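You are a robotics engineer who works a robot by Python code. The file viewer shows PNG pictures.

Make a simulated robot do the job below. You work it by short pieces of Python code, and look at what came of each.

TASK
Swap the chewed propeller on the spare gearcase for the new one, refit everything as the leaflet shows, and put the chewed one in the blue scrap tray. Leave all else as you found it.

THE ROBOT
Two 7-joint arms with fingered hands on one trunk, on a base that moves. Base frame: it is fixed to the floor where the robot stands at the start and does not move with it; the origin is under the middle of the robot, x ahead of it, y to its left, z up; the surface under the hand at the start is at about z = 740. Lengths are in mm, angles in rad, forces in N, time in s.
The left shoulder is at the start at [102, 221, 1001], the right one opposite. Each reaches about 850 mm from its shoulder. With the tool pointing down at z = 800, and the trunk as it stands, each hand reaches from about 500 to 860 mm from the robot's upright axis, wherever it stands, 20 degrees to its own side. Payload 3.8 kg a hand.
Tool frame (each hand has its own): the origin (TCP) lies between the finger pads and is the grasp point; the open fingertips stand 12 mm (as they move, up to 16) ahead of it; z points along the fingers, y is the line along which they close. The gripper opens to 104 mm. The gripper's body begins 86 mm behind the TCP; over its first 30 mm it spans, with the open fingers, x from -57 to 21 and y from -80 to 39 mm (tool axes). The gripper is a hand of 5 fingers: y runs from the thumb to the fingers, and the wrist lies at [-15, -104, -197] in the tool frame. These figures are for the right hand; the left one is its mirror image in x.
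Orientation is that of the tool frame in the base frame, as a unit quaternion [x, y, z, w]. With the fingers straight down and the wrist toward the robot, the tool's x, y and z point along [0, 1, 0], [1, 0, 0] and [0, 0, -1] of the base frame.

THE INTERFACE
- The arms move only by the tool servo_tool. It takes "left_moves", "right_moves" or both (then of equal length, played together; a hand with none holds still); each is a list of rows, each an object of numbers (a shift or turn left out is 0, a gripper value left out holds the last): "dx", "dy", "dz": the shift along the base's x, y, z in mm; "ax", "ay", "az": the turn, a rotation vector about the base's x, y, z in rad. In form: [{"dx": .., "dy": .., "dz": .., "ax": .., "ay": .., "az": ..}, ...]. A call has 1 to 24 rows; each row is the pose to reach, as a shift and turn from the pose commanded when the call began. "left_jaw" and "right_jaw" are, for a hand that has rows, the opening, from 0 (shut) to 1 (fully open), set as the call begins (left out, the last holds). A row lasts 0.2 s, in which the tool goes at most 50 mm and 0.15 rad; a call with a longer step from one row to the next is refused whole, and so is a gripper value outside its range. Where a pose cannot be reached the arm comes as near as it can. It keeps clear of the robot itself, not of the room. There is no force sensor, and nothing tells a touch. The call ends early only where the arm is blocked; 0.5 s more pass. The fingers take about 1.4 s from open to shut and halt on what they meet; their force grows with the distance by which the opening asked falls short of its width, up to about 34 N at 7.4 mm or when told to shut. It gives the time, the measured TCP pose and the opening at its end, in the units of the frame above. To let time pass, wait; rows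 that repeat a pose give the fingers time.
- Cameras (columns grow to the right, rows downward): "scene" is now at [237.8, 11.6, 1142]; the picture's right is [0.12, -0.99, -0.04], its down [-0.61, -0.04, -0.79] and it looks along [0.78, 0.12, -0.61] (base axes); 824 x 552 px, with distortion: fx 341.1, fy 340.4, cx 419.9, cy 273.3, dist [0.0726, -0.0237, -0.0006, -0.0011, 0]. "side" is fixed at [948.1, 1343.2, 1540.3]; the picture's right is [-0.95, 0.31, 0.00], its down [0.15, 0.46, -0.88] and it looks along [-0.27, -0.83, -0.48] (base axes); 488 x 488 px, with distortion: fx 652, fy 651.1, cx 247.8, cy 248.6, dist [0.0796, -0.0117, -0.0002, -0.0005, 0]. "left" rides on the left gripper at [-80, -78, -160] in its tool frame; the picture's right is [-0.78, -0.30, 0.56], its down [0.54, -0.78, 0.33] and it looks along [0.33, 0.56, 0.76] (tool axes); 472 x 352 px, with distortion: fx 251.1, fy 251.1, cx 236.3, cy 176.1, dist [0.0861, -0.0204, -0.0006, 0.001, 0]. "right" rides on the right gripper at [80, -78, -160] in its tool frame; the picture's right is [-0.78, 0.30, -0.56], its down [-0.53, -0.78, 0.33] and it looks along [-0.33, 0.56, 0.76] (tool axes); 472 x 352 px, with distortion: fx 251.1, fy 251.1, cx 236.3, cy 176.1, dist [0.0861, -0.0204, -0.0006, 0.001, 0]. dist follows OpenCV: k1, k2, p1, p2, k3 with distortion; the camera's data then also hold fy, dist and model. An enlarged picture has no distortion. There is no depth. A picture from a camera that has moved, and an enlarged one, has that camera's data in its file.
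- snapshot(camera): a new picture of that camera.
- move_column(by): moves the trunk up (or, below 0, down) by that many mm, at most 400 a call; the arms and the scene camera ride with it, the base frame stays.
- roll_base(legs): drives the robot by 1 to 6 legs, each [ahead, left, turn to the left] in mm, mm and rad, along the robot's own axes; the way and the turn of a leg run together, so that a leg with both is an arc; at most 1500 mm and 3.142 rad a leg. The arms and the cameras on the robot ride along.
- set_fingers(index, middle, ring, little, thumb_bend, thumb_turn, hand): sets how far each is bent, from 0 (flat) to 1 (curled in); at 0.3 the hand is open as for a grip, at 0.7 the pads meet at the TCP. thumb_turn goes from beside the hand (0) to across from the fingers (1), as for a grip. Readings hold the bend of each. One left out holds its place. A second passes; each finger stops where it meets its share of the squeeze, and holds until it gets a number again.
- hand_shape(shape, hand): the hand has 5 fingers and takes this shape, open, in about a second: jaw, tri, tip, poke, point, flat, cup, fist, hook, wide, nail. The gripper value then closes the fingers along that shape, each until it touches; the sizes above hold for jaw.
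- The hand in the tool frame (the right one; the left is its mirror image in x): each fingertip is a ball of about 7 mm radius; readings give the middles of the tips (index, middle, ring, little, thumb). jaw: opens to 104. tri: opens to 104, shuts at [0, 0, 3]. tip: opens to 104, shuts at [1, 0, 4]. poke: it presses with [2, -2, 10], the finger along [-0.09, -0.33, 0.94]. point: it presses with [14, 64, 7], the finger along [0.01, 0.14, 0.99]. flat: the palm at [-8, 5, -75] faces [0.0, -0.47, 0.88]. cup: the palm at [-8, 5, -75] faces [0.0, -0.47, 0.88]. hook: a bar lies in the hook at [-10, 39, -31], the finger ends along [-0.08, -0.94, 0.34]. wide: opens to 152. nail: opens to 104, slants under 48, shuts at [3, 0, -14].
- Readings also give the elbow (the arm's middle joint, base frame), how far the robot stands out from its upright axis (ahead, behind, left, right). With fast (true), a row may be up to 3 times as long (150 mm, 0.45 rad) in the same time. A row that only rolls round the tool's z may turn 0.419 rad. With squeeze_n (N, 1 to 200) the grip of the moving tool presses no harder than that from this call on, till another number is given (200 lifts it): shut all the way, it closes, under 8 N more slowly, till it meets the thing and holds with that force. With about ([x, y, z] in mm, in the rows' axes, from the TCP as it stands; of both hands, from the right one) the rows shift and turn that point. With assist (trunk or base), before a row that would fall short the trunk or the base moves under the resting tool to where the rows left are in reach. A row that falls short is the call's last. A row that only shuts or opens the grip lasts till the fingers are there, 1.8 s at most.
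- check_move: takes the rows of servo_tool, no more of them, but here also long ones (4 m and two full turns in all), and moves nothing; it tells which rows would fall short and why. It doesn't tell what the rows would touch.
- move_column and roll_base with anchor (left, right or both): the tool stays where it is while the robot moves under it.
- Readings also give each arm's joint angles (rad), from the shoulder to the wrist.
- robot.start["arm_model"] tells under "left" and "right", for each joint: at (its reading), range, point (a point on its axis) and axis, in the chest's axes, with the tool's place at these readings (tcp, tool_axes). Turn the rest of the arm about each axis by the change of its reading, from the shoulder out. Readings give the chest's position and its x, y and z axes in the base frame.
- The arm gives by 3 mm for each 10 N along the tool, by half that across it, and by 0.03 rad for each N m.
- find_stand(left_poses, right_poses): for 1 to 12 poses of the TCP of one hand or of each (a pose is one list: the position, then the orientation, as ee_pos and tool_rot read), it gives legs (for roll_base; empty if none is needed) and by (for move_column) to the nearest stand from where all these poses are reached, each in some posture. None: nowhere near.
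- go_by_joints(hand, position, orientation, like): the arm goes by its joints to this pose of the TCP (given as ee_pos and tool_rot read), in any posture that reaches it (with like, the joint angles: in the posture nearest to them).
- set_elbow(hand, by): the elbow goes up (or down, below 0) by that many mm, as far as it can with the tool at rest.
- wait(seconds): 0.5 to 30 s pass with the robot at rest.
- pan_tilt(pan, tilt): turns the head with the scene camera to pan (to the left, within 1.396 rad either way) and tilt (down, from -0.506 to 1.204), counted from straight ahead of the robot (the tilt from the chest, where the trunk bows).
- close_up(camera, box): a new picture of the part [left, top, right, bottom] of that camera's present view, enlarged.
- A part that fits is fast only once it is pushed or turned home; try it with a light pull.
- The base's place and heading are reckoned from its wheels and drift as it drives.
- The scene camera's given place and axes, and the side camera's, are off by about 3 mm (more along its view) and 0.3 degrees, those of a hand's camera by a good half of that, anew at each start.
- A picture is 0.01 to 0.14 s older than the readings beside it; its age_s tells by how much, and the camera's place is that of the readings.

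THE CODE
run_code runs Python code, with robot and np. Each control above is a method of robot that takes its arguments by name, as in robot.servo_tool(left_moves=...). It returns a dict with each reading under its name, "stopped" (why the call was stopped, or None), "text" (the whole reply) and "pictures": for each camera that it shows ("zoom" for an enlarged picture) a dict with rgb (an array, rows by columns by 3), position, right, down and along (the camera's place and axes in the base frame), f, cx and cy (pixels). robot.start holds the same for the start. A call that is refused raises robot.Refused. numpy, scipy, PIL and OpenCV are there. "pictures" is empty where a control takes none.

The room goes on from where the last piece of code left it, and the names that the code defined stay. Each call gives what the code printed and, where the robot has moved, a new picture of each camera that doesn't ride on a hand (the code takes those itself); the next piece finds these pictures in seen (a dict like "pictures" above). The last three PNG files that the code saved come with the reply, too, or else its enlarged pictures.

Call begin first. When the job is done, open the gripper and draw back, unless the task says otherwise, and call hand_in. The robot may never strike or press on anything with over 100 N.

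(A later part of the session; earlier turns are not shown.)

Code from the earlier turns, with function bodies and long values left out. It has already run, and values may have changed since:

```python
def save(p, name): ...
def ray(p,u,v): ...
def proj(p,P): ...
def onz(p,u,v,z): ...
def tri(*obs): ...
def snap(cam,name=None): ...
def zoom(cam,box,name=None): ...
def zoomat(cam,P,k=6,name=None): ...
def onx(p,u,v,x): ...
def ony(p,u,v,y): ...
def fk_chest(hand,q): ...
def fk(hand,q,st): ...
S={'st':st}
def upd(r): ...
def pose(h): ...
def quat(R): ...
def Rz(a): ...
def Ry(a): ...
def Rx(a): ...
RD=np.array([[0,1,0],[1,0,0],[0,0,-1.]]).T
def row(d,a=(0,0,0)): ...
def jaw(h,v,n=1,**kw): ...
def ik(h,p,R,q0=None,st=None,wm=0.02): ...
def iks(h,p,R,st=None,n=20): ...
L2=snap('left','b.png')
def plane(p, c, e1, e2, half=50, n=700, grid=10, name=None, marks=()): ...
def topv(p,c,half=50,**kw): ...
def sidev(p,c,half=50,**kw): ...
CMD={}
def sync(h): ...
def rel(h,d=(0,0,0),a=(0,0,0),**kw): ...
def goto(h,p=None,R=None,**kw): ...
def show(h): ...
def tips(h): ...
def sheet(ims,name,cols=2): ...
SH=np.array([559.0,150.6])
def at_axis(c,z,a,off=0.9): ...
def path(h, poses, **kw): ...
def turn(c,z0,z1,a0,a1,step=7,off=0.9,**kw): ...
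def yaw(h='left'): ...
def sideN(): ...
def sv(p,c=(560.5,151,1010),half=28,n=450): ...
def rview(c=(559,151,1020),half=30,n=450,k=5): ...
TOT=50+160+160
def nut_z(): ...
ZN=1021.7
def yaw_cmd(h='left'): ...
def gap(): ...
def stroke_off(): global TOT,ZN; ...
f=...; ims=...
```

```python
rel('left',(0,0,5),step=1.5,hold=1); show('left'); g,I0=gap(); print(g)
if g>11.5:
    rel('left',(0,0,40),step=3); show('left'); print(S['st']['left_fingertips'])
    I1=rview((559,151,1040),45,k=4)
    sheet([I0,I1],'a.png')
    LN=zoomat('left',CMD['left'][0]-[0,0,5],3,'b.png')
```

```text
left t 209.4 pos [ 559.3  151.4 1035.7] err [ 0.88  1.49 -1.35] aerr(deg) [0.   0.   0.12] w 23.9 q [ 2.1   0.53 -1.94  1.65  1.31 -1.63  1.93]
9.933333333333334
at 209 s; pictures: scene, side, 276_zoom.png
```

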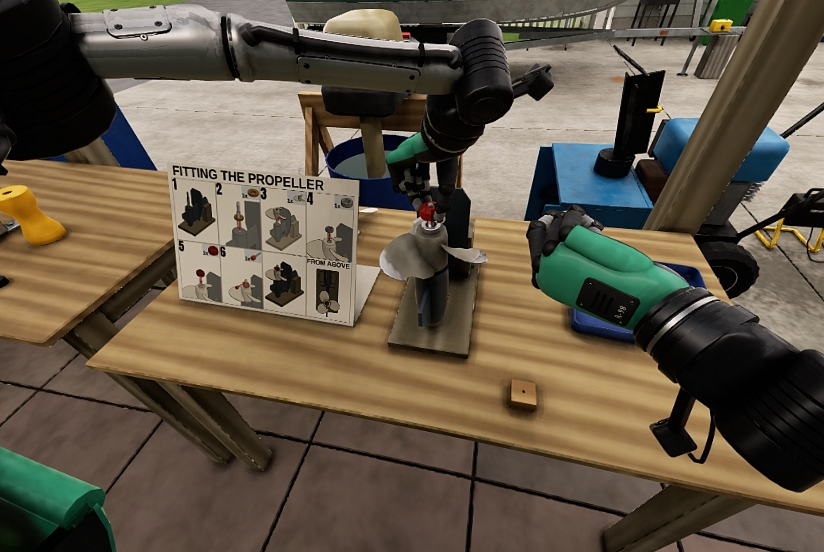

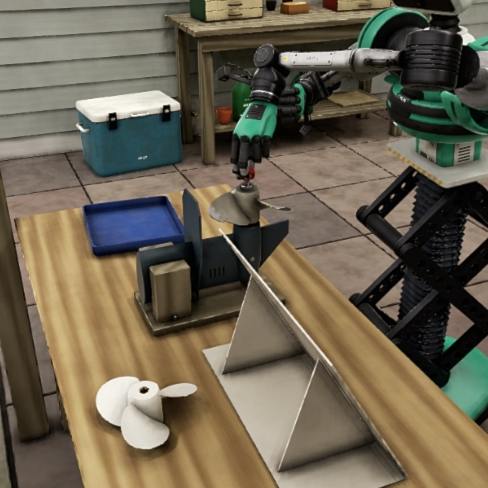

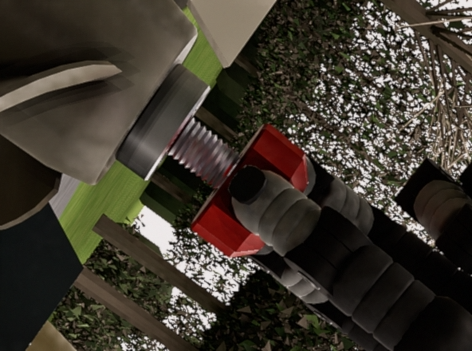

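```python
rel('left',(0,0,8),step=2); show('left'); I1=rview((559,151,1030),35,k=4)
rel('left',(0,0,32),step=3); show('left'); print(S['st']['left_fingertips'])
I2=rview((559,151,1045),45,k=4)
sheet([I0,I1,I2],'a.png',3)
LN=zoomat('left',CMD['left'][0]-[0,0,5],3,'b.png')
```

```text
left t 210.6 pos [ 560.4  151.7 1045.9] err [1.98 1.79 0.85] aerr(deg) [0.   0.   0.12] w 23.7 q [ 2.11  0.52 -1.94  1.64  1.32 -1.63  1.93]
left t 213.1 pos [ 559.6  150.5 1077.9] err [1.18 0.59 0.85] aerr(deg) [ 0.07 -0.15 -0.13] w 22.9 q [ 2.14  0.52 -1.9   1.62  1.35 -1.68  1.88]
[[-9.2, 18.5, 4.8], [9.5, 18.3, 5.1], [25.0, -4.4, -64.6], [37.0, -5.4, -70.6], [-1.1, -22.9, 3.3]]
at 213 s; pictures: scene, side, a.png, b.png
```

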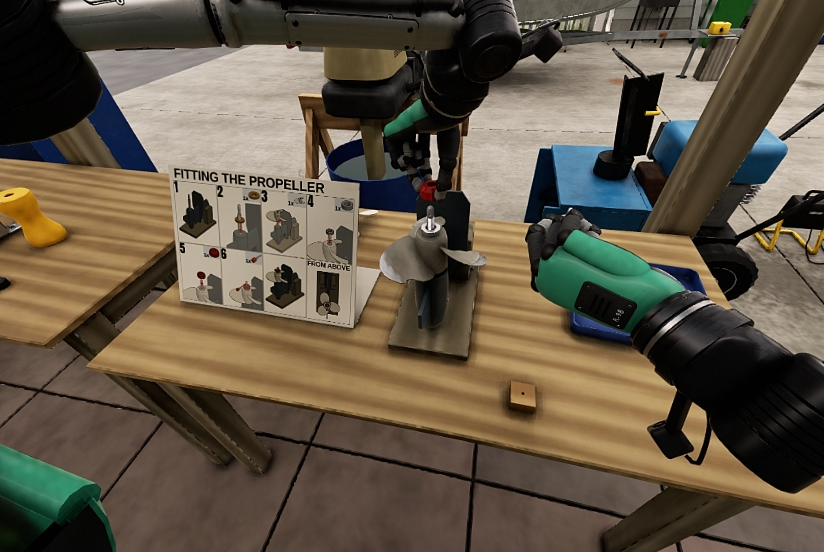

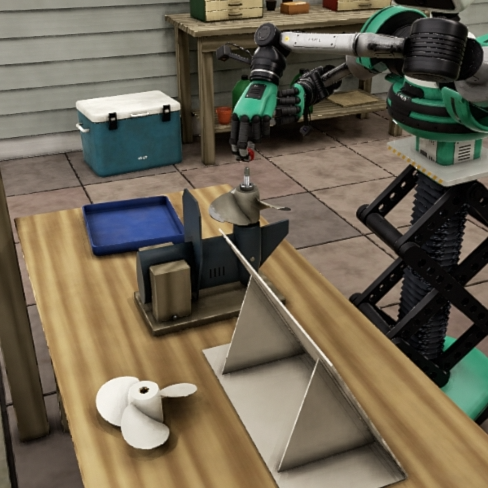

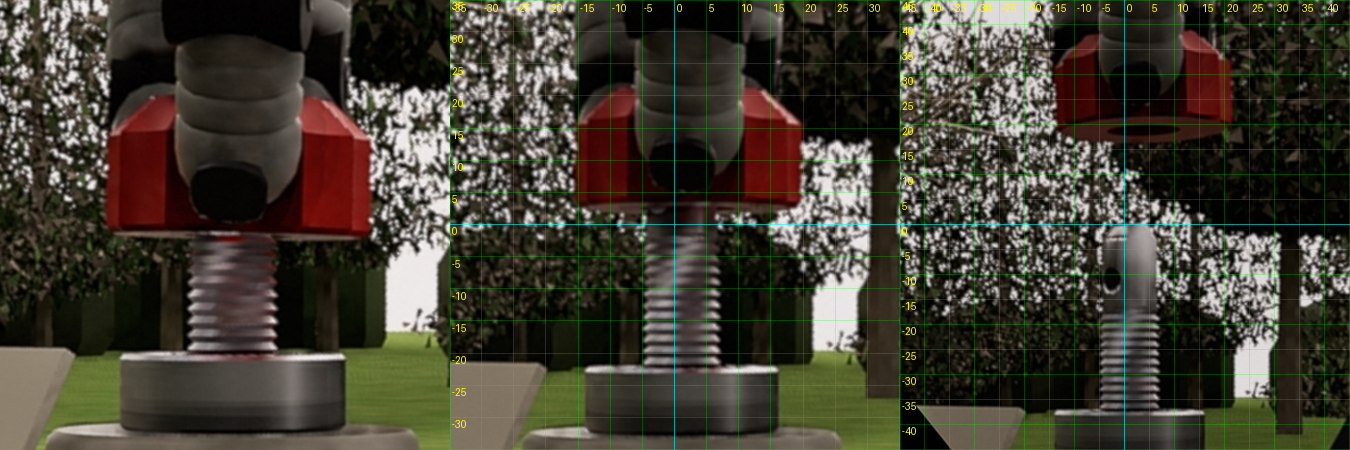

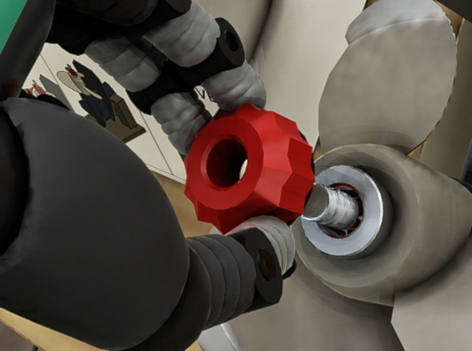

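```python
sc=snap('scene'); sd=snap('side')
print('leaflet bottom',onz(sc,181,302,740),onz(sc,354,326,740),onz(sc,380,270,740))
print('leaflet top',tri((sc,359,182),(sd,220,229)),onz(sc,170,165,1006),onz(sc,359,182,1006))
print('stand',onz(sc,389,352,740),onz(sc,468,360,740))
print('table',onz(sc,88,366,740),onz(sc,412,426,740),onz(sc,823,508,740),onz(sc,690,235,740))
print('block',onz(sc,523,393,760))
print('newprop',tri((L2,227,215),(sd,143.5,390)))
topv(sc,[650,150,740],600,n=900,grid=100,name='a.png')
for P in ([430,300,753],[420,230,753],[440,380,753]):
  for a in (0,-30,30):
    q,e1,e2,m=ik('left',np.array(P,float),Rz(a)@RD,[1.5,0.9,-1.3,1.8,1.2,-1.2,0.6]); print(P,a,q,round(e1,1),round(m,2),fk('left',q,S['st'])[2][[3,5]].round(0).tolist())
```

```text
leaflet bottom [485.23 732.82 740.  ] [526.17 317.26 740.  ] [709.55 331.42 740.  ]
leaflet top (array([ 669.87,  329.64, 1002.5 ]), array([3.36, 3.36])) [ 631.83  734.38 1006.  ] [ 669.45  326.57 1006.  ]
stand [484.8  220.23 740.  ] [510.44  64.41 740.  ]
table [301.34 771.16 740.  ] [359.08 129.96 740.  ] [ 419.22 -440.31  740.  ] [1056.94 -419.45  740.  ]
block [459.66 -40.1  760.  ]
newprop (array([852.22, 486.47, 804.15]), array([2.93, 2.93]))
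[430, 300, 753] 0 [ 0.28  1.25 -0.78  2.02  0.42 -0.79  1.03] 0.0 0.49 [[79.0, 492.0, 1078.0], [326.0, 315.0, 950.0]]
[430, 300, 753] -30 [ 0.31  1.3  -0.77  1.89  1.08 -0.52  0.05] 0.0 0.62 [[81.0, 497.0, 1092.0], [347.0, 365.0, 950.0]]
[430, 300, 753] 30 [ 0.31  1.08 -0.78  2.04  0.23 -1.25  1.49] 0.0 0.47 [[91.0, 469.0, 1035.0], [332.0, 261.0, 950.0]]
[420, 230, 753] 0 [ 0.32  1.09 -0.84  2.1   0.28 -0.99  1.09] 0.0 0.42 [[92.0, 470.0, 1038.0], [316.0, 245.0, 950.0]]
[420, 230, 753] -30 [ 0.34  1.18 -0.8   2.    0.77 -0.65  0.32] 0.0 0.51 [[90.0, 483.0, 1060.0], [337.0, 295.0, 950.0]]
[420, 230, 753] 30 [-0.05  0.41 -0.31  2.07 -0.2  -1.41  0.98] 0.0 0.44 [[25.0, 328.0, 911.0], [322.0, 191.0, 950.0]]
[440, 380, 753] 0 [ 0.28  1.39 -0.77  1.88  0.62 -0.56  0.89] 0.0 0.64 [[73.0, 505.0, 1116.0], [336.0, 395.0, 950.0]]
[440, 380, 753] -30 [ 0.02  1.25 -0.36  1.71  1.46 -0.59 -0.46] 0.0 0.81 [[59.0, 495.0, 1081.0], [357.0, 445.0, 950.0]]
[440, 380, 753] 30 [ 0.23  1.24 -0.67  1.94  0.35 -1.03  1.43] 0.0 0.57 [[77.0, 491.0, 1074.0], [342.0, 341.0, 950.0]]
at 213 s; pictures: a.png
```

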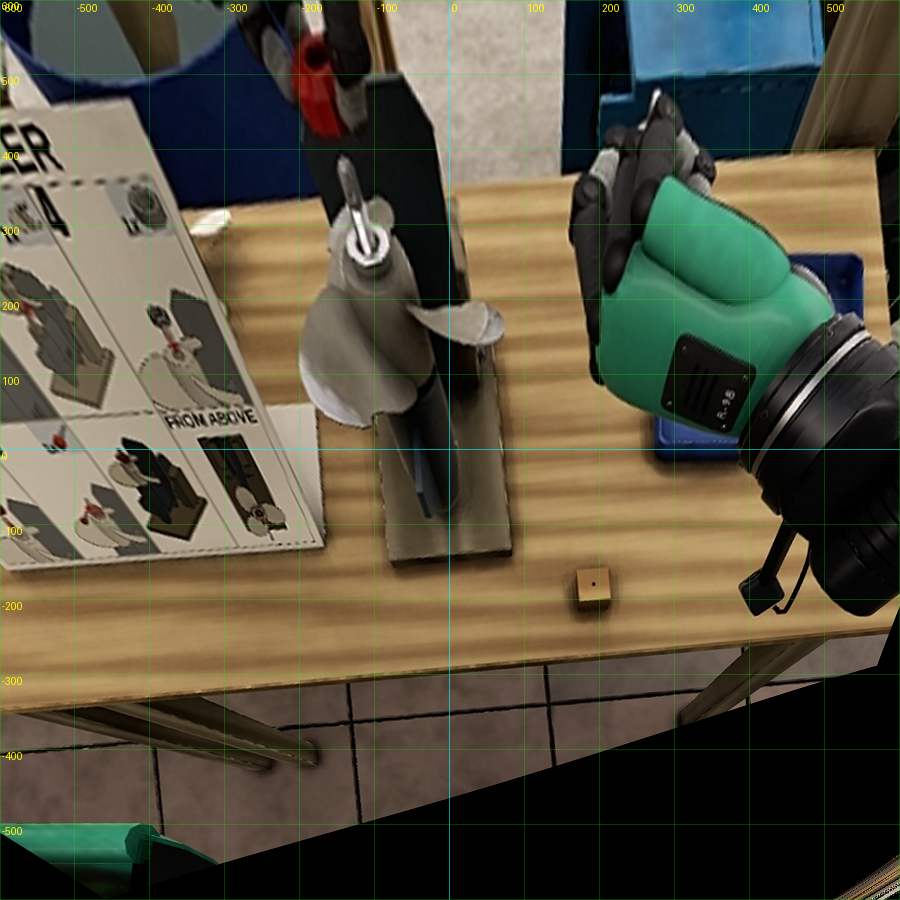

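```python
goto('left',(545,200,1090),RD,step=20,astep=0.1)
goto('left',(435,390,1050),step=25)
goto('left',(435,390,860),step=25); show('left')
T1=snap('left')
goto('left',(435,390,780),step=20); show('left')
T2=snap('left','a.png')
sheet([topv(T1,[470,380,740],100,n=500,grid=20),topv(T2,[470,380,740],100,n=500,grid=20)],'b.png')
zoomat('left',CMD['left'][0]-[0,0,5],3,'c.png')
```

```text
left t 219.9 pos [435.3 391.7 860.2] err [0.3 1.7 0.2] aerr(deg) [ 0.   -0.32  0.16] w 24.0 q [ 1.89  1.68 -2.16  2.09  0.94 -0.71  0.7 ]
left t 221.2 pos [436.4 389.3 780.8] err [ 1.4 -0.7  0.8] aerr(deg) [ 0.   -0.16  0.16] w 24.1 q [ 1.74  1.52 -2.26  1.95  0.65 -0.51  1.03]
at 221 s; pictures: scene, side, a.png, b.png, c.png
```

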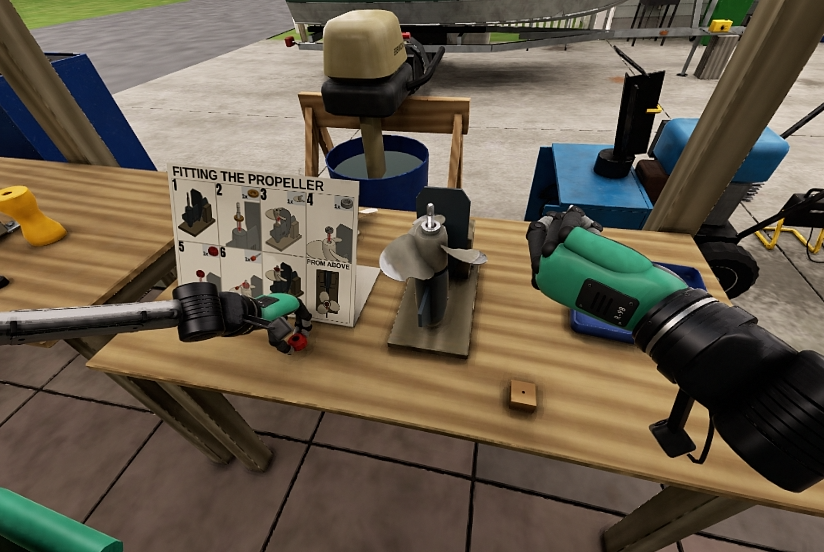

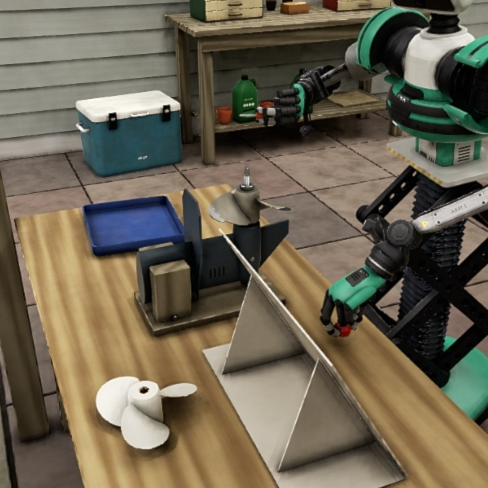

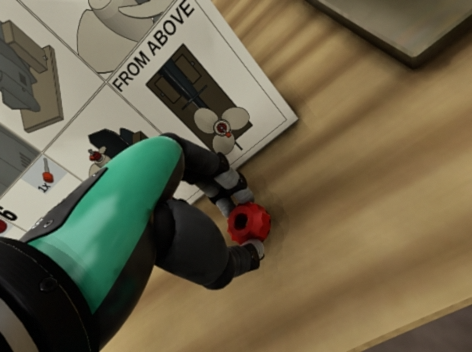

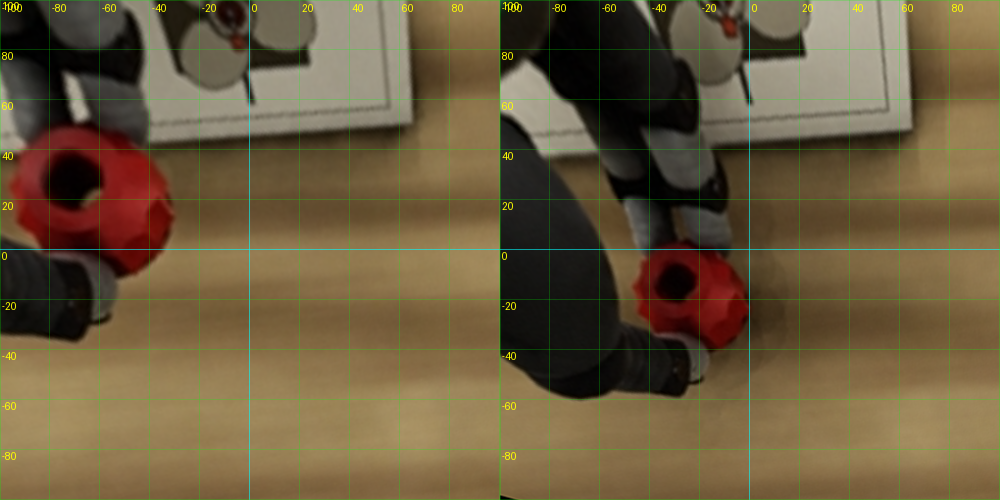

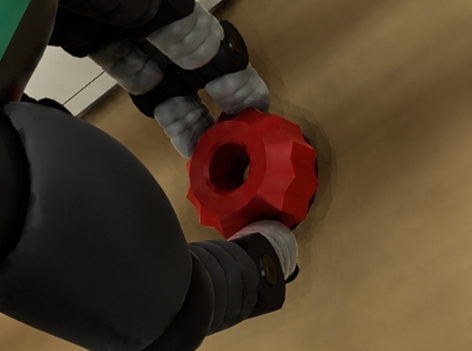

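```python
goto('left',(435,390,760),step=6)
def zerr(h='left'):
    st_=S['st']; return pose(h)[0][2]-CMD[h][0][2], fk(h,st_[h+'_joint angles'],st_)[0][2]-CMD[h][0][2]
for z in (757,755,753,751.5,750):
    goto('left',(435,390,z),hold=1); print(z,np.round(zerr(),1))
zoomat('left',CMD['left'][0]-[0,0,5],3,'c.png'); zoomat('scene',[435,390,750],6,'a.png')
```

```text
757 [0. 1.]
755 [-0.1  0.9]
753 [0.6 1.9]
751.5 [0.5 2.2]
750 [1.5 3. ]
at 226 s; pictures: scene, side, c.png, a.png
```

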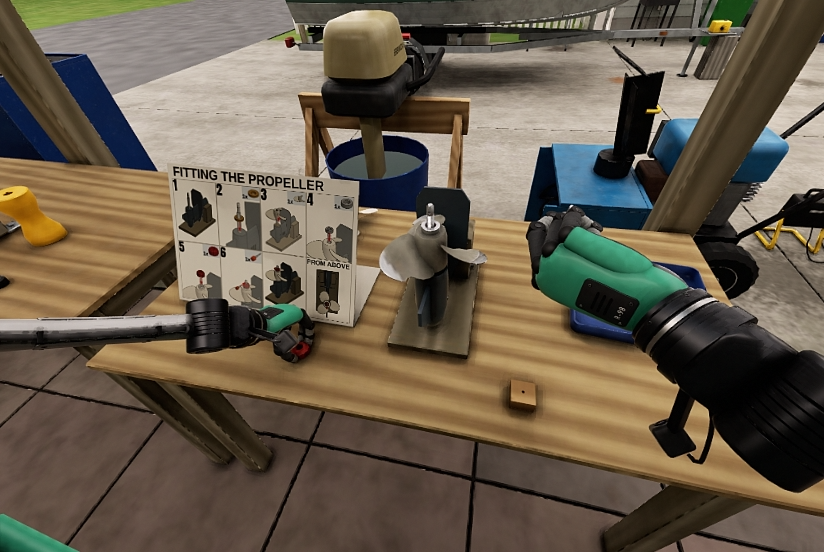

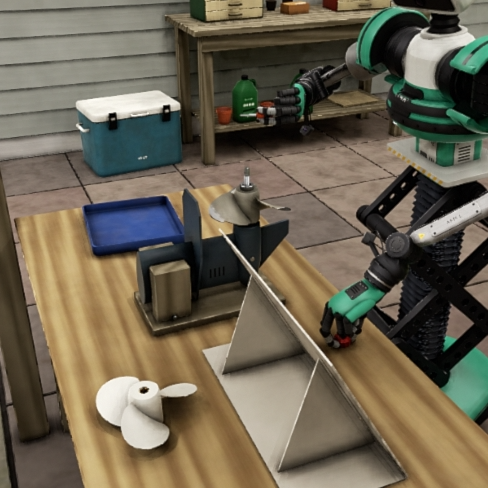

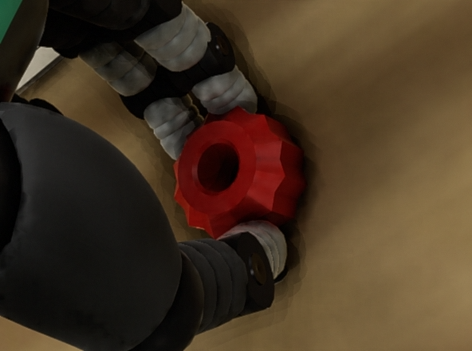

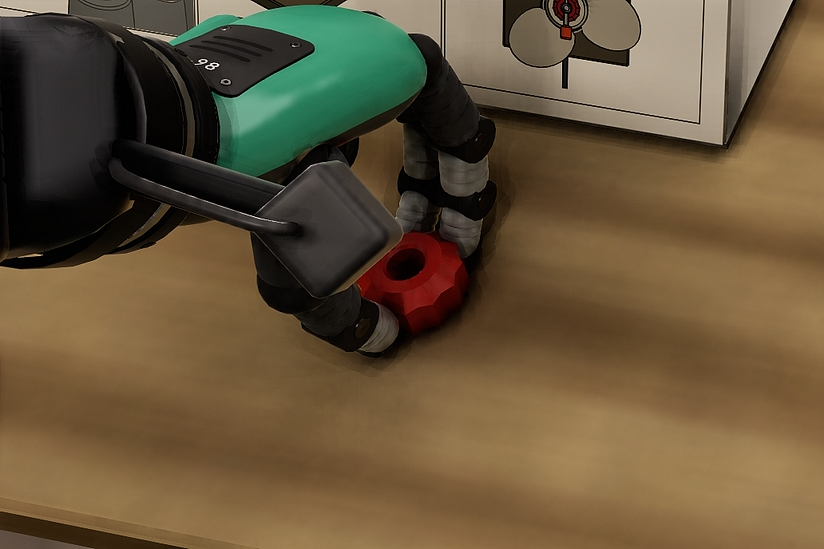

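```python
goto('left',(435,390,752))
jaw('left',0.5)
goto('left',(435,390,800),step=10)
NUTP=zoomat('left',[436,390,750],4); sheet([topv(NUTP,[436,390,759],30,n=450,grid=5)],'a.png',1)
goto('left',(435,390,1080),step=35)
goto('left',*at_axis(SH,1080,-45),step=30)
jaw('left',0.42)
goto('left',*at_axis(SH,1012,-45),step=12); show('left'); print(tips('left'))
I1=rview((559,151,1010),35,k=4)
sheet([I1],'b.png',1)
zoomat('left',[559,151,1010],3,'c.png')
```

```text
left t 236.7 pos [ 560.9  151.5 1013.1] err [2.54 0.26 1.1 ] aerr(deg) [-0.06 -0.15  0.03] w 42.5 q [ 1.83  0.93 -1.68  1.69  1.69 -0.93 -0.04]
[[ 575.77  124.63 1009.07]
 [ 586.94  136.66 1009.48]
 [ 574.18  174.19 1068.31]
 [ 580.59  184.03 1074.92]
 [ 539.69  171.57 1009.92]]
at 237 s; pictures: scene, side, a.png, b.png, c.png
```

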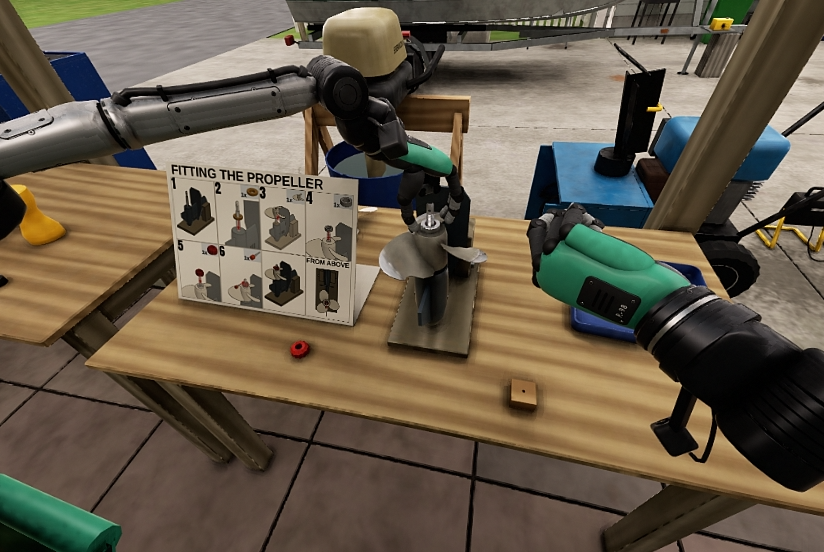

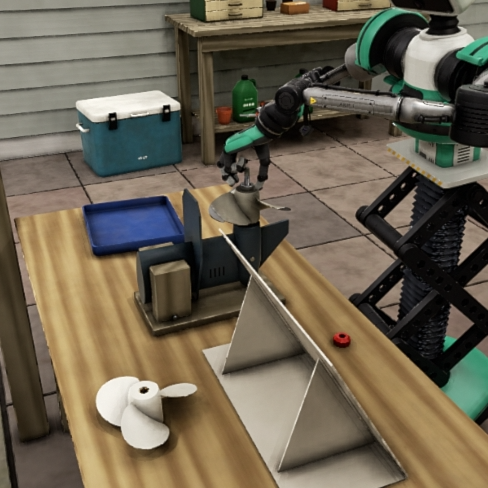

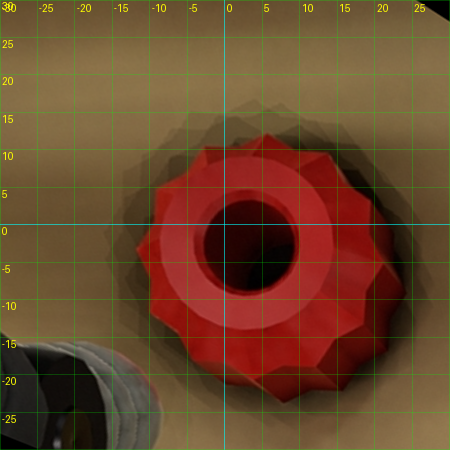

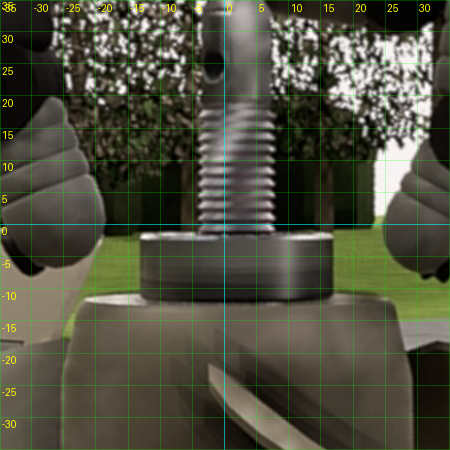

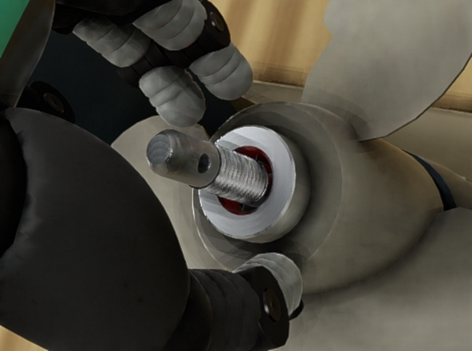

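```python
goto('left',*at_axis(SH,1007.8,-45,off=1.6),step=3); show('left')
I0=rview((559,151,1010),35,k=4)
r=jaw('left',0.0,squeeze_n=7.5); show('left'); print(r['left_fingertips'])
I1=rview((559,151,1010),35,k=4)
rel('left',(0,0,8),step=2); show('left')
I2=rview((559,151,1010),35,k=4)
sheet([I0,I1,I2],'b.png',3)
zoomat('left',[559,151,1010],3,'c.png')
```

```text
left t 237.5 pos [ 559.1  152.3 1008.8] err [1.23 0.57 1.  ] aerr(deg) [ 0.04 -0.11  0.03] w 42.5 q [ 1.82  0.94 -1.68  1.7   1.68 -0.92 -0.04]
left t 238.7 pos [ 560.5  149.9 1009.4] err [ 2.63 -1.83  1.6 ] aerr(deg) [-0.06 -0.15 -0.18] w 34.4 q [ 1.82  0.94 -1.68  1.69  1.68 -0.92 -0.04]
[[-9.2, 24.1, 3.8], [9.5, 26.5, 3.7], [24.7, -7.4, -59.6], [36.0, -7.8, -66.3], [0.0, -21.1, 1.7]]
left t 240.0 pos [ 558.6  152.2 1017.2] err [0.73 0.47 1.4 ] aerr(deg) [0.   0.   0.03] w 25.8 q [ 1.83  0.94 -1.67  1.7   1.69 -0.94 -0.04]
at 240 s; pictures: scene, side, b.png, c.png
```

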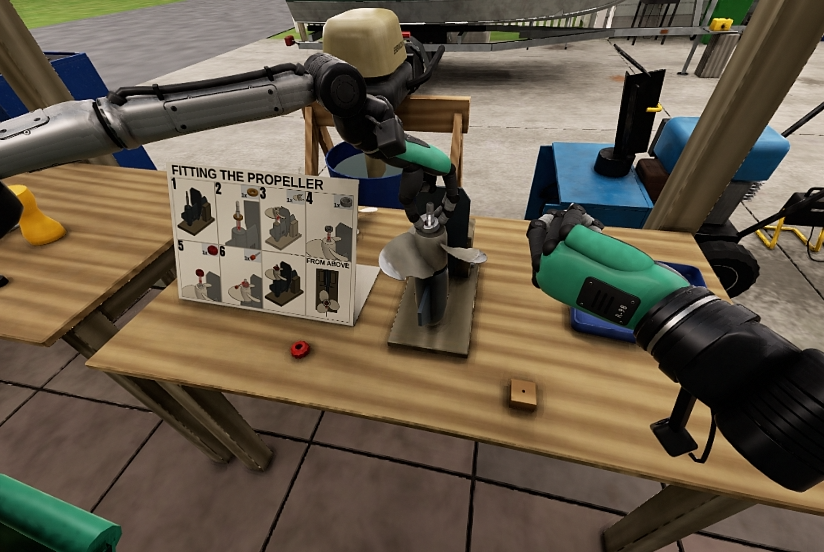

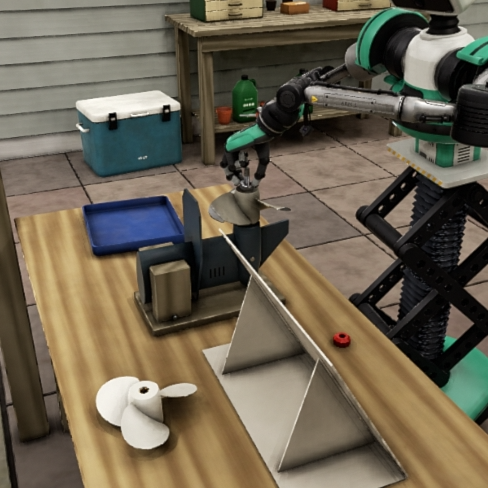

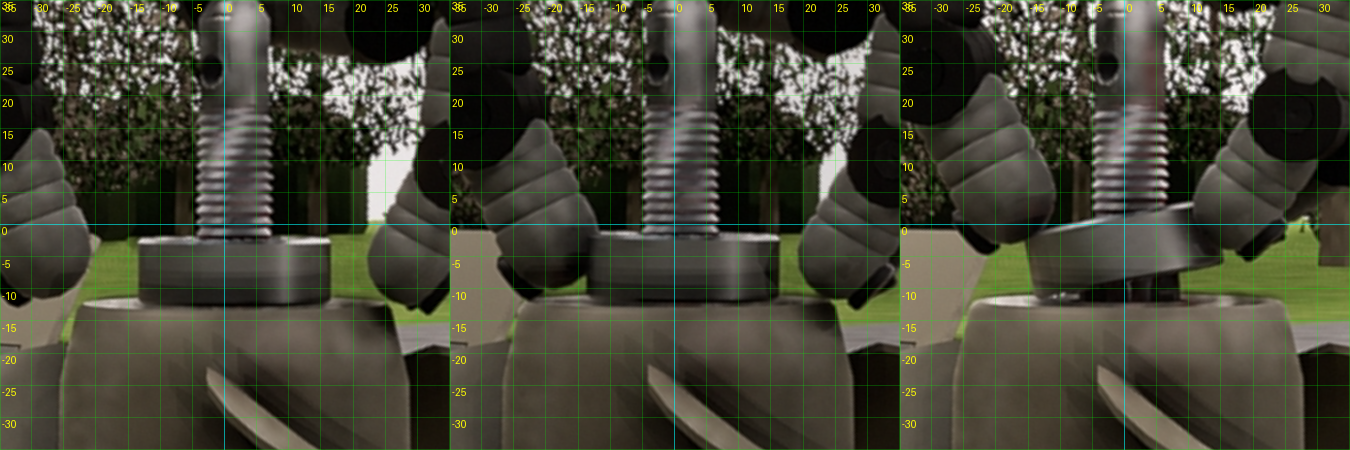

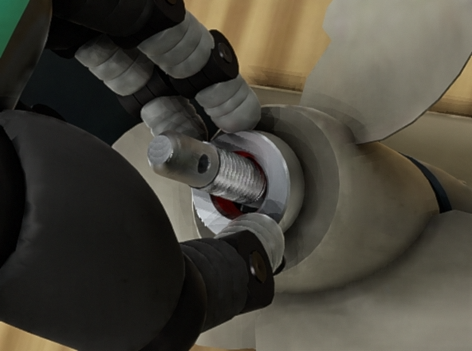

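```python
rel('left',(0,0,-2.5),step=1.5)
jaw('left',0.36,n=2)
goto('left',*at_axis(SH,1008.6,-45,off=1.0),step=2); show('left')
I0=rview((559,151,1010),35,k=4)
r=jaw('left',0.0,n=8,squeeze_n=10); show('left'); print(r['left_fingertips'])
I1=rview((559,151,1010),35,k=4)
sheet([I0,I1],'b.png',2)
zoomat('left',[559,151,1010],3,'c.png')
```

```text
left t 243.1 pos [ 558.4  151.6 1008.5] err [ 0.11  0.29 -0.1 ] aerr(deg) [-0.06 -0.15  0.03] w 37.8 q [ 1.82  0.94 -1.67  1.7   1.68 -0.93 -0.04]
left t 245.5 pos [ 558.4  151.9 1008.5] err [ 0.11  0.59 -0.1 ] aerr(deg) [-0.11 -0.04 -0.18] w 27.4 q [ 1.82  0.94 -1.67  1.7   1.68 -0.93 -0.04]
[[-7.4, 21.2, 2.9], [9.6, 17.5, 3.8], [24.1, -5.7, -64.3], [36.6, -6.8, -69.9], [-1.1, -19.1, 2.1]]
at 245 s; pictures: scene, side, b.png, c.png
```

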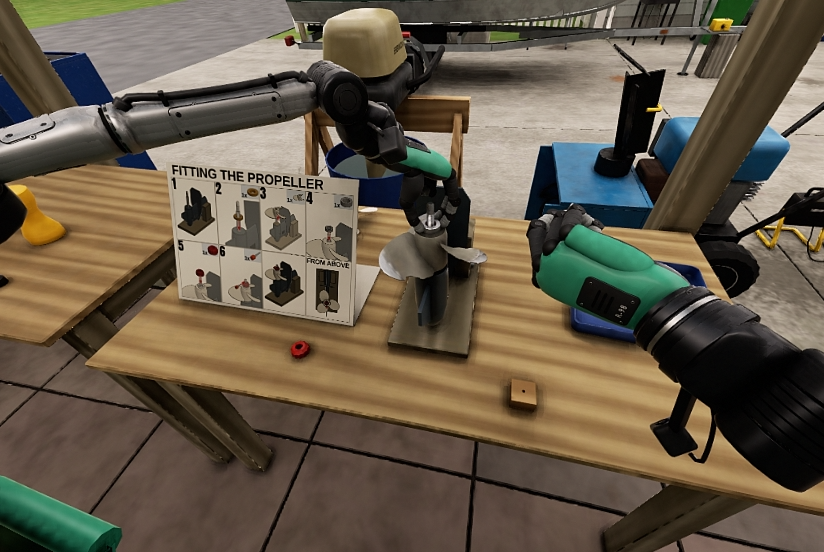

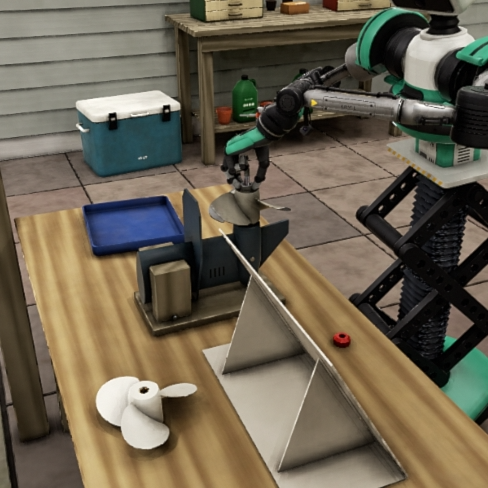

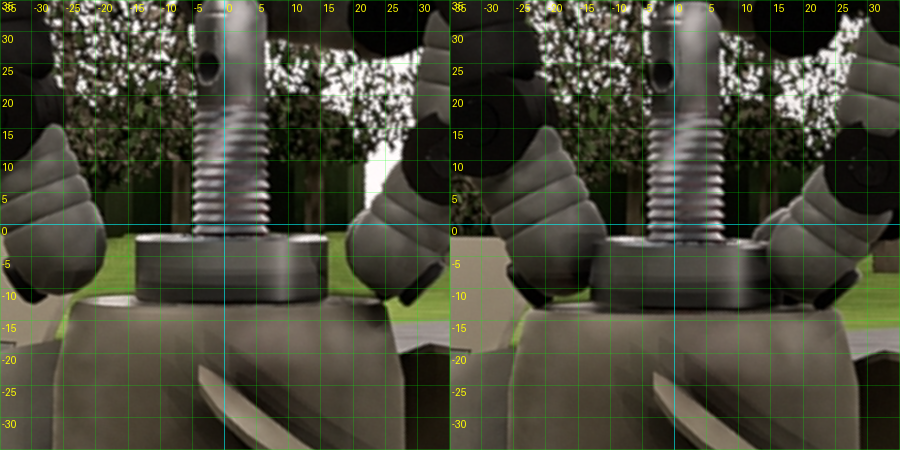

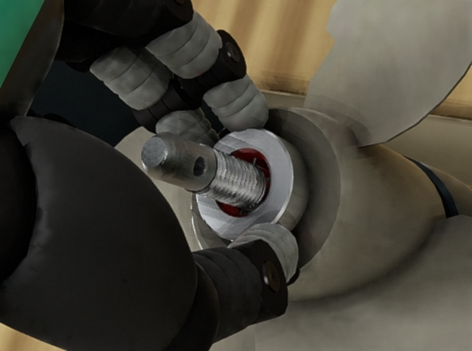

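```python
rel('left',(0,0,3),step=1,hold=3); show('left'); print(S['st']['left_fingertips'])
I0=rview((559,151,1010),35,k=4)
rel('left',(0,0,6),step=1.5,hold=1); show('left'); print(S['st']['left_fingertips'])
I1=rview((559,151,1010),35,k=4)
sheet([I0,I1],'b.png',2)
zoomat('left',CMD['left'][0]-[0,0,5],3,'c.png')
```

```text
left t 247.2 pos [ 559.8  153.6 1011.9] err [1.51 2.29 0.3 ] aerr(deg) [-0.06 -0.15  0.03] w 25.2 q [ 1.82  0.94 -1.67  1.7   1.68 -0.93 -0.04]
[[-7.8, 20.0, 2.9], [8.8, 17.4, 4.1], [24.2, -4.6, -65.5], [37.6, -5.7, -70.6], [0.3, -19.5, 2.8]]
left t 248.7 pos [ 559.6  151.1 1018. ] err [ 1.31 -0.21  0.4 ] aerr(deg) [-0.06 -0.15  0.03] w 24.2 q [ 1.83  0.93 -1.66  1.69  1.69 -0.95 -0.04]
[[-7.8, 20.0, 2.9], [8.8, 17.4, 4.1], [24.2, -4.6, -65.5], [37.6, -5.7, -70.6], [-0.1, -19.6, 2.3]]
at 249 s; pictures: scene, side, b.png, c.png
```

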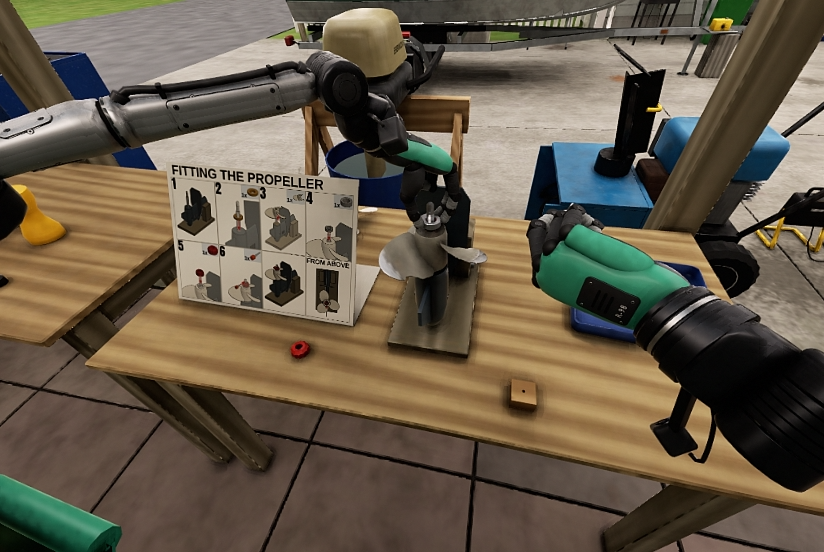

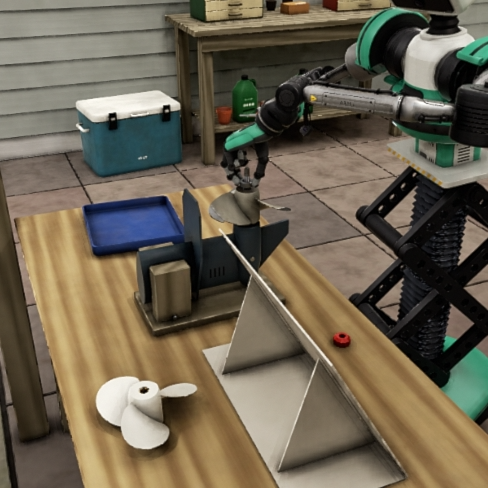

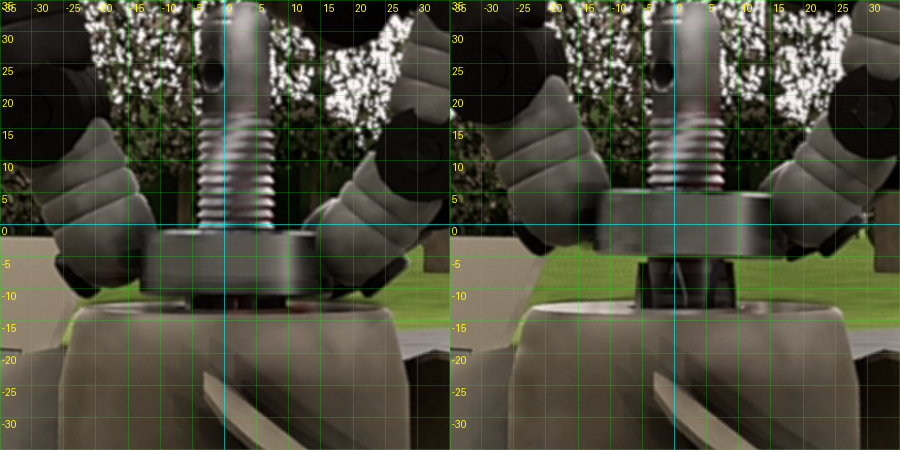

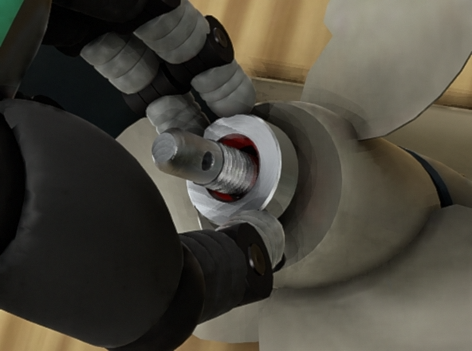

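```python
rel('left',(0,0,55),step=3); show('left')
zoomat('left',CMD['left'][0]-[0,0,5],3,'a.png')
goto('left',(520,220,1085),RD,step=20,astep=0.08)
goto('left',(425,310,1060),step=25)
goto('left',(425,310,790),step=25)
goto('left',(435,310,760),step=8); show('left')
for z in (756,754,752.5,751,750):
    goto('left',(435,310,z),hold=1); print(z,np.round(zerr(),1))
zoomat('left',CMD['left'][0]-[0,0,5],3,'c.png'); zoomat('scene',[435,310,750],6,'b.png')
```

```text
left t 253.0 pos [ 559.1  150.6 1073.3] err [ 0.81 -0.71  0.7 ] aerr(deg) [-0.17 -0.19  0.03] w 24.6 q [ 1.89  0.92 -1.6   1.66  1.74 -1.05 -0.05]
left t 261.8 pos [434.8 310.8 761.2] err [-0.2  0.8  1.2] aerr(deg) [-0.   -0.16 -0.32] w 25.0 q [ 1.45  1.34 -2.05  2.02  0.38 -0.66  1.36]
756 [1.1 1.7]
754 [0.7 1.4]
752.5 [0.3 1.2]
751 [1.1 1.2]
750 [2.  1.6]
at 265 s; pictures: scene, side, a.png, c.png, b.png
```

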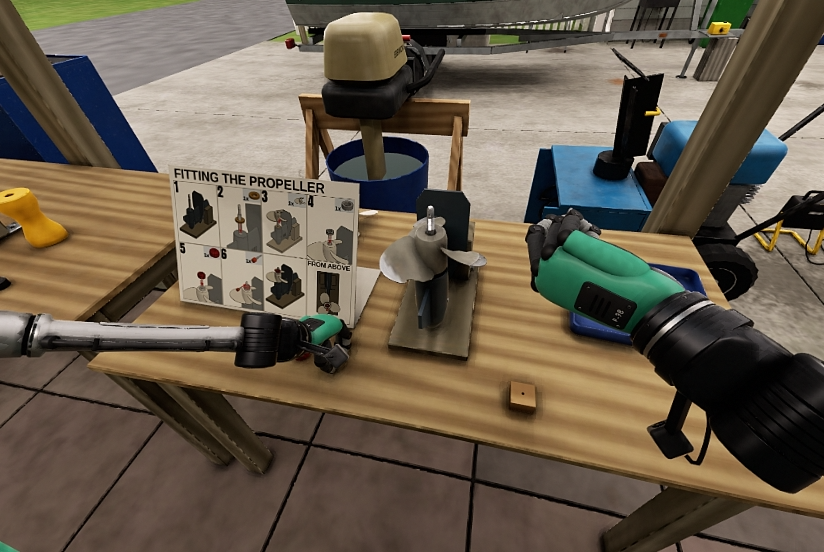

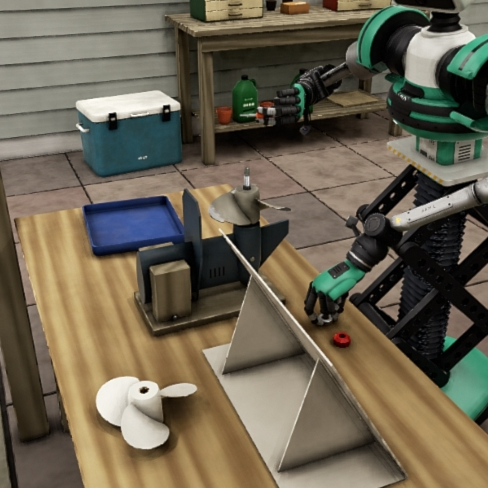

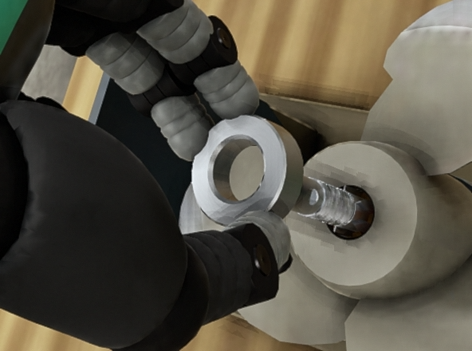

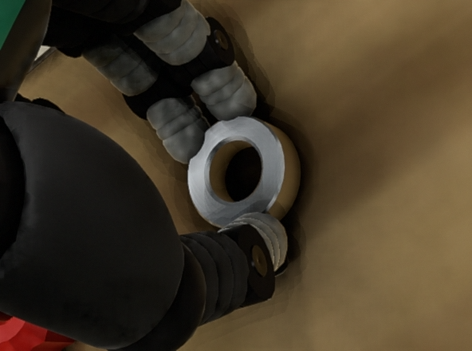

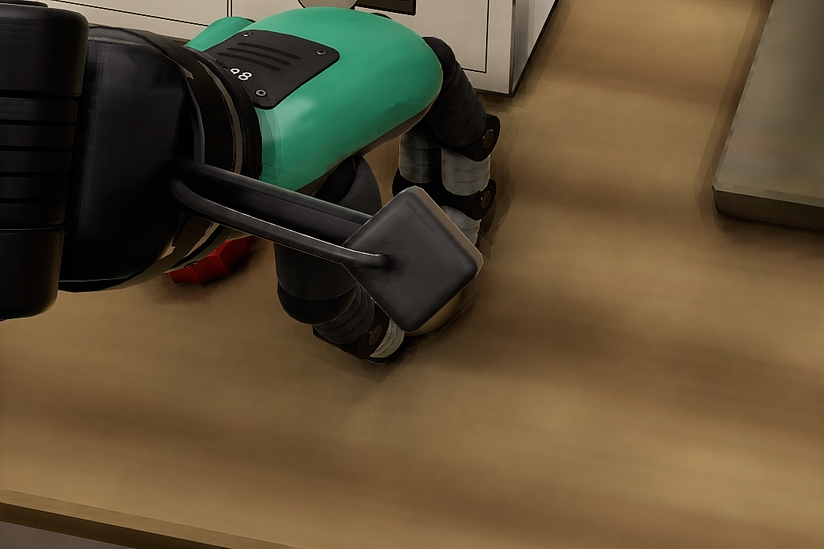

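```python
goto('left',(435,310,750.8))
jaw('left',0.45,n=2)
goto('left',(435,310,800),step=10)
SPP=zoomat('left',[436,310,745],4); Ia=topv(SPP,[436,310,750],30,n=450,grid=5)
goto('left',(425,310,1090),step=35)
# camera straight above the shaft
def cam_over(P,h,a=0):
    R=Rz(a)@RD; return np.array([P[0],P[1],P[2]+h])-R@np.array([-80,-78,-160.]),R
goto('left',*cam_over([*SH,1000],240,0),step=30); show('left')
O1=zoomat('left',[*SH,1000],6); O1w=snap('left')
sheet([Ia,topv(O1,[*SH,1000],20,n=450,grid=5)],'a.png')
topv(O1w,[*SH,970],110,grid=20,name='b.png')
```

```text
left t 273.4 pos [ 637.1  231.2 1080. ] err [0.1 0.6 0. ] aerr(deg) [-0.08 -0.08 -0.16] w 45.7 q [ 1.82  0.83 -1.5   1.46  1.26 -1.24  0.67]
at 273 s; pictures: scene, side, a.png, b.png
```

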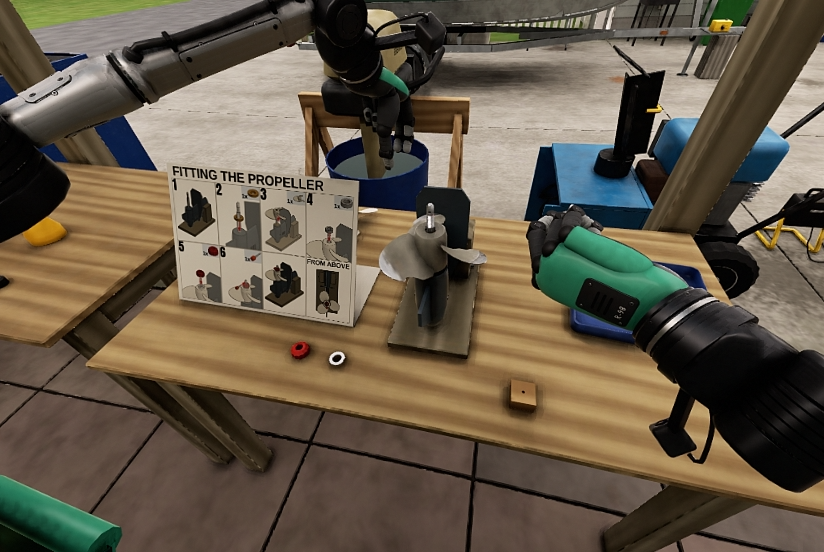

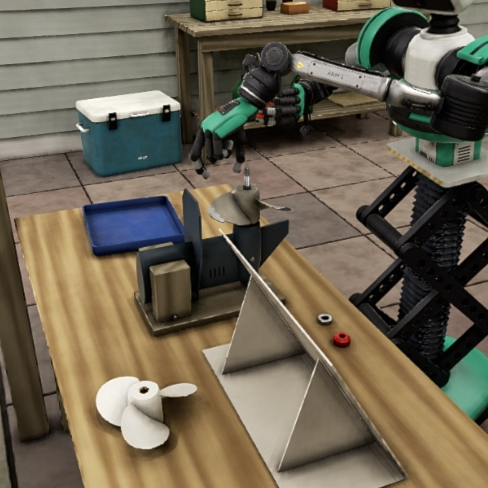

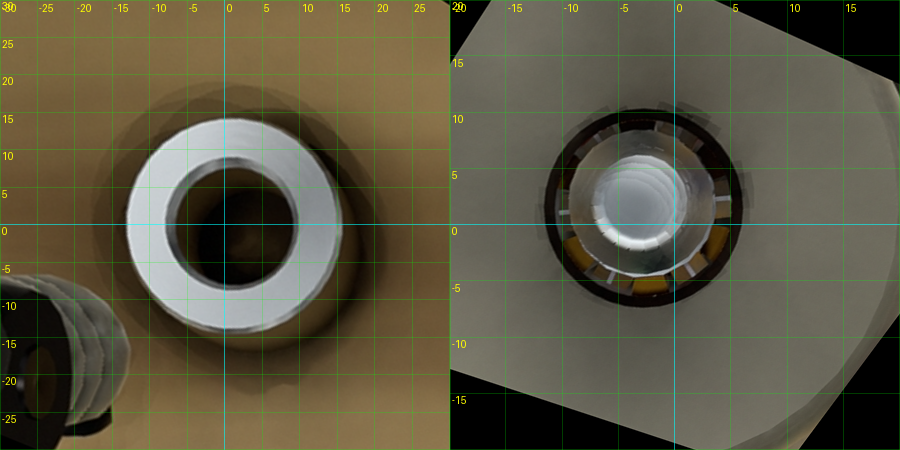

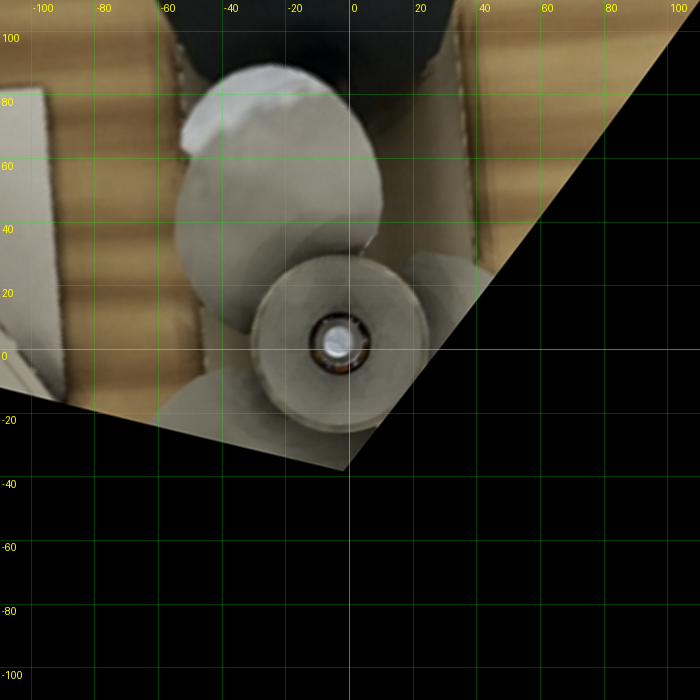

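```python
goto('left',*at_axis(SH,1085,-52,off=0.6),step=30)
jaw('left',0.64)
goto('left',*at_axis(SH,1010,-52,off=0.6),step=12); show('left')
goto('left',*at_axis(SH,996,-52,off=0.6),step=4); show('left')
I0=rview((559,151,990),55,k=3,n=600)
sheet([I0],'a.png',1)
zoomat('left',[559,151,990],2.2,'b.png'); zoomat('side',[559,151,990],7,'c.png')
```

```text
left t 278.4 pos [ 559.7  150.9 1011.4] err [ 1.07 -0.17  1.4 ] aerr(deg) [ 0.29 -0.14  0.17] w 66.4 q [ 1.59  0.92 -1.4   1.64  1.65 -1.05 -0.21]
left t 279.5 pos [560.6 151.7 996.1] err [1.97 0.63 0.1 ] aerr(deg) [ 0.29 -0.14  0.17] w 66.4 q [ 1.57  0.92 -1.4   1.64  1.64 -1.03 -0.22]
at 279 s; pictures: scene, side, a.png, b.png, c.png
```

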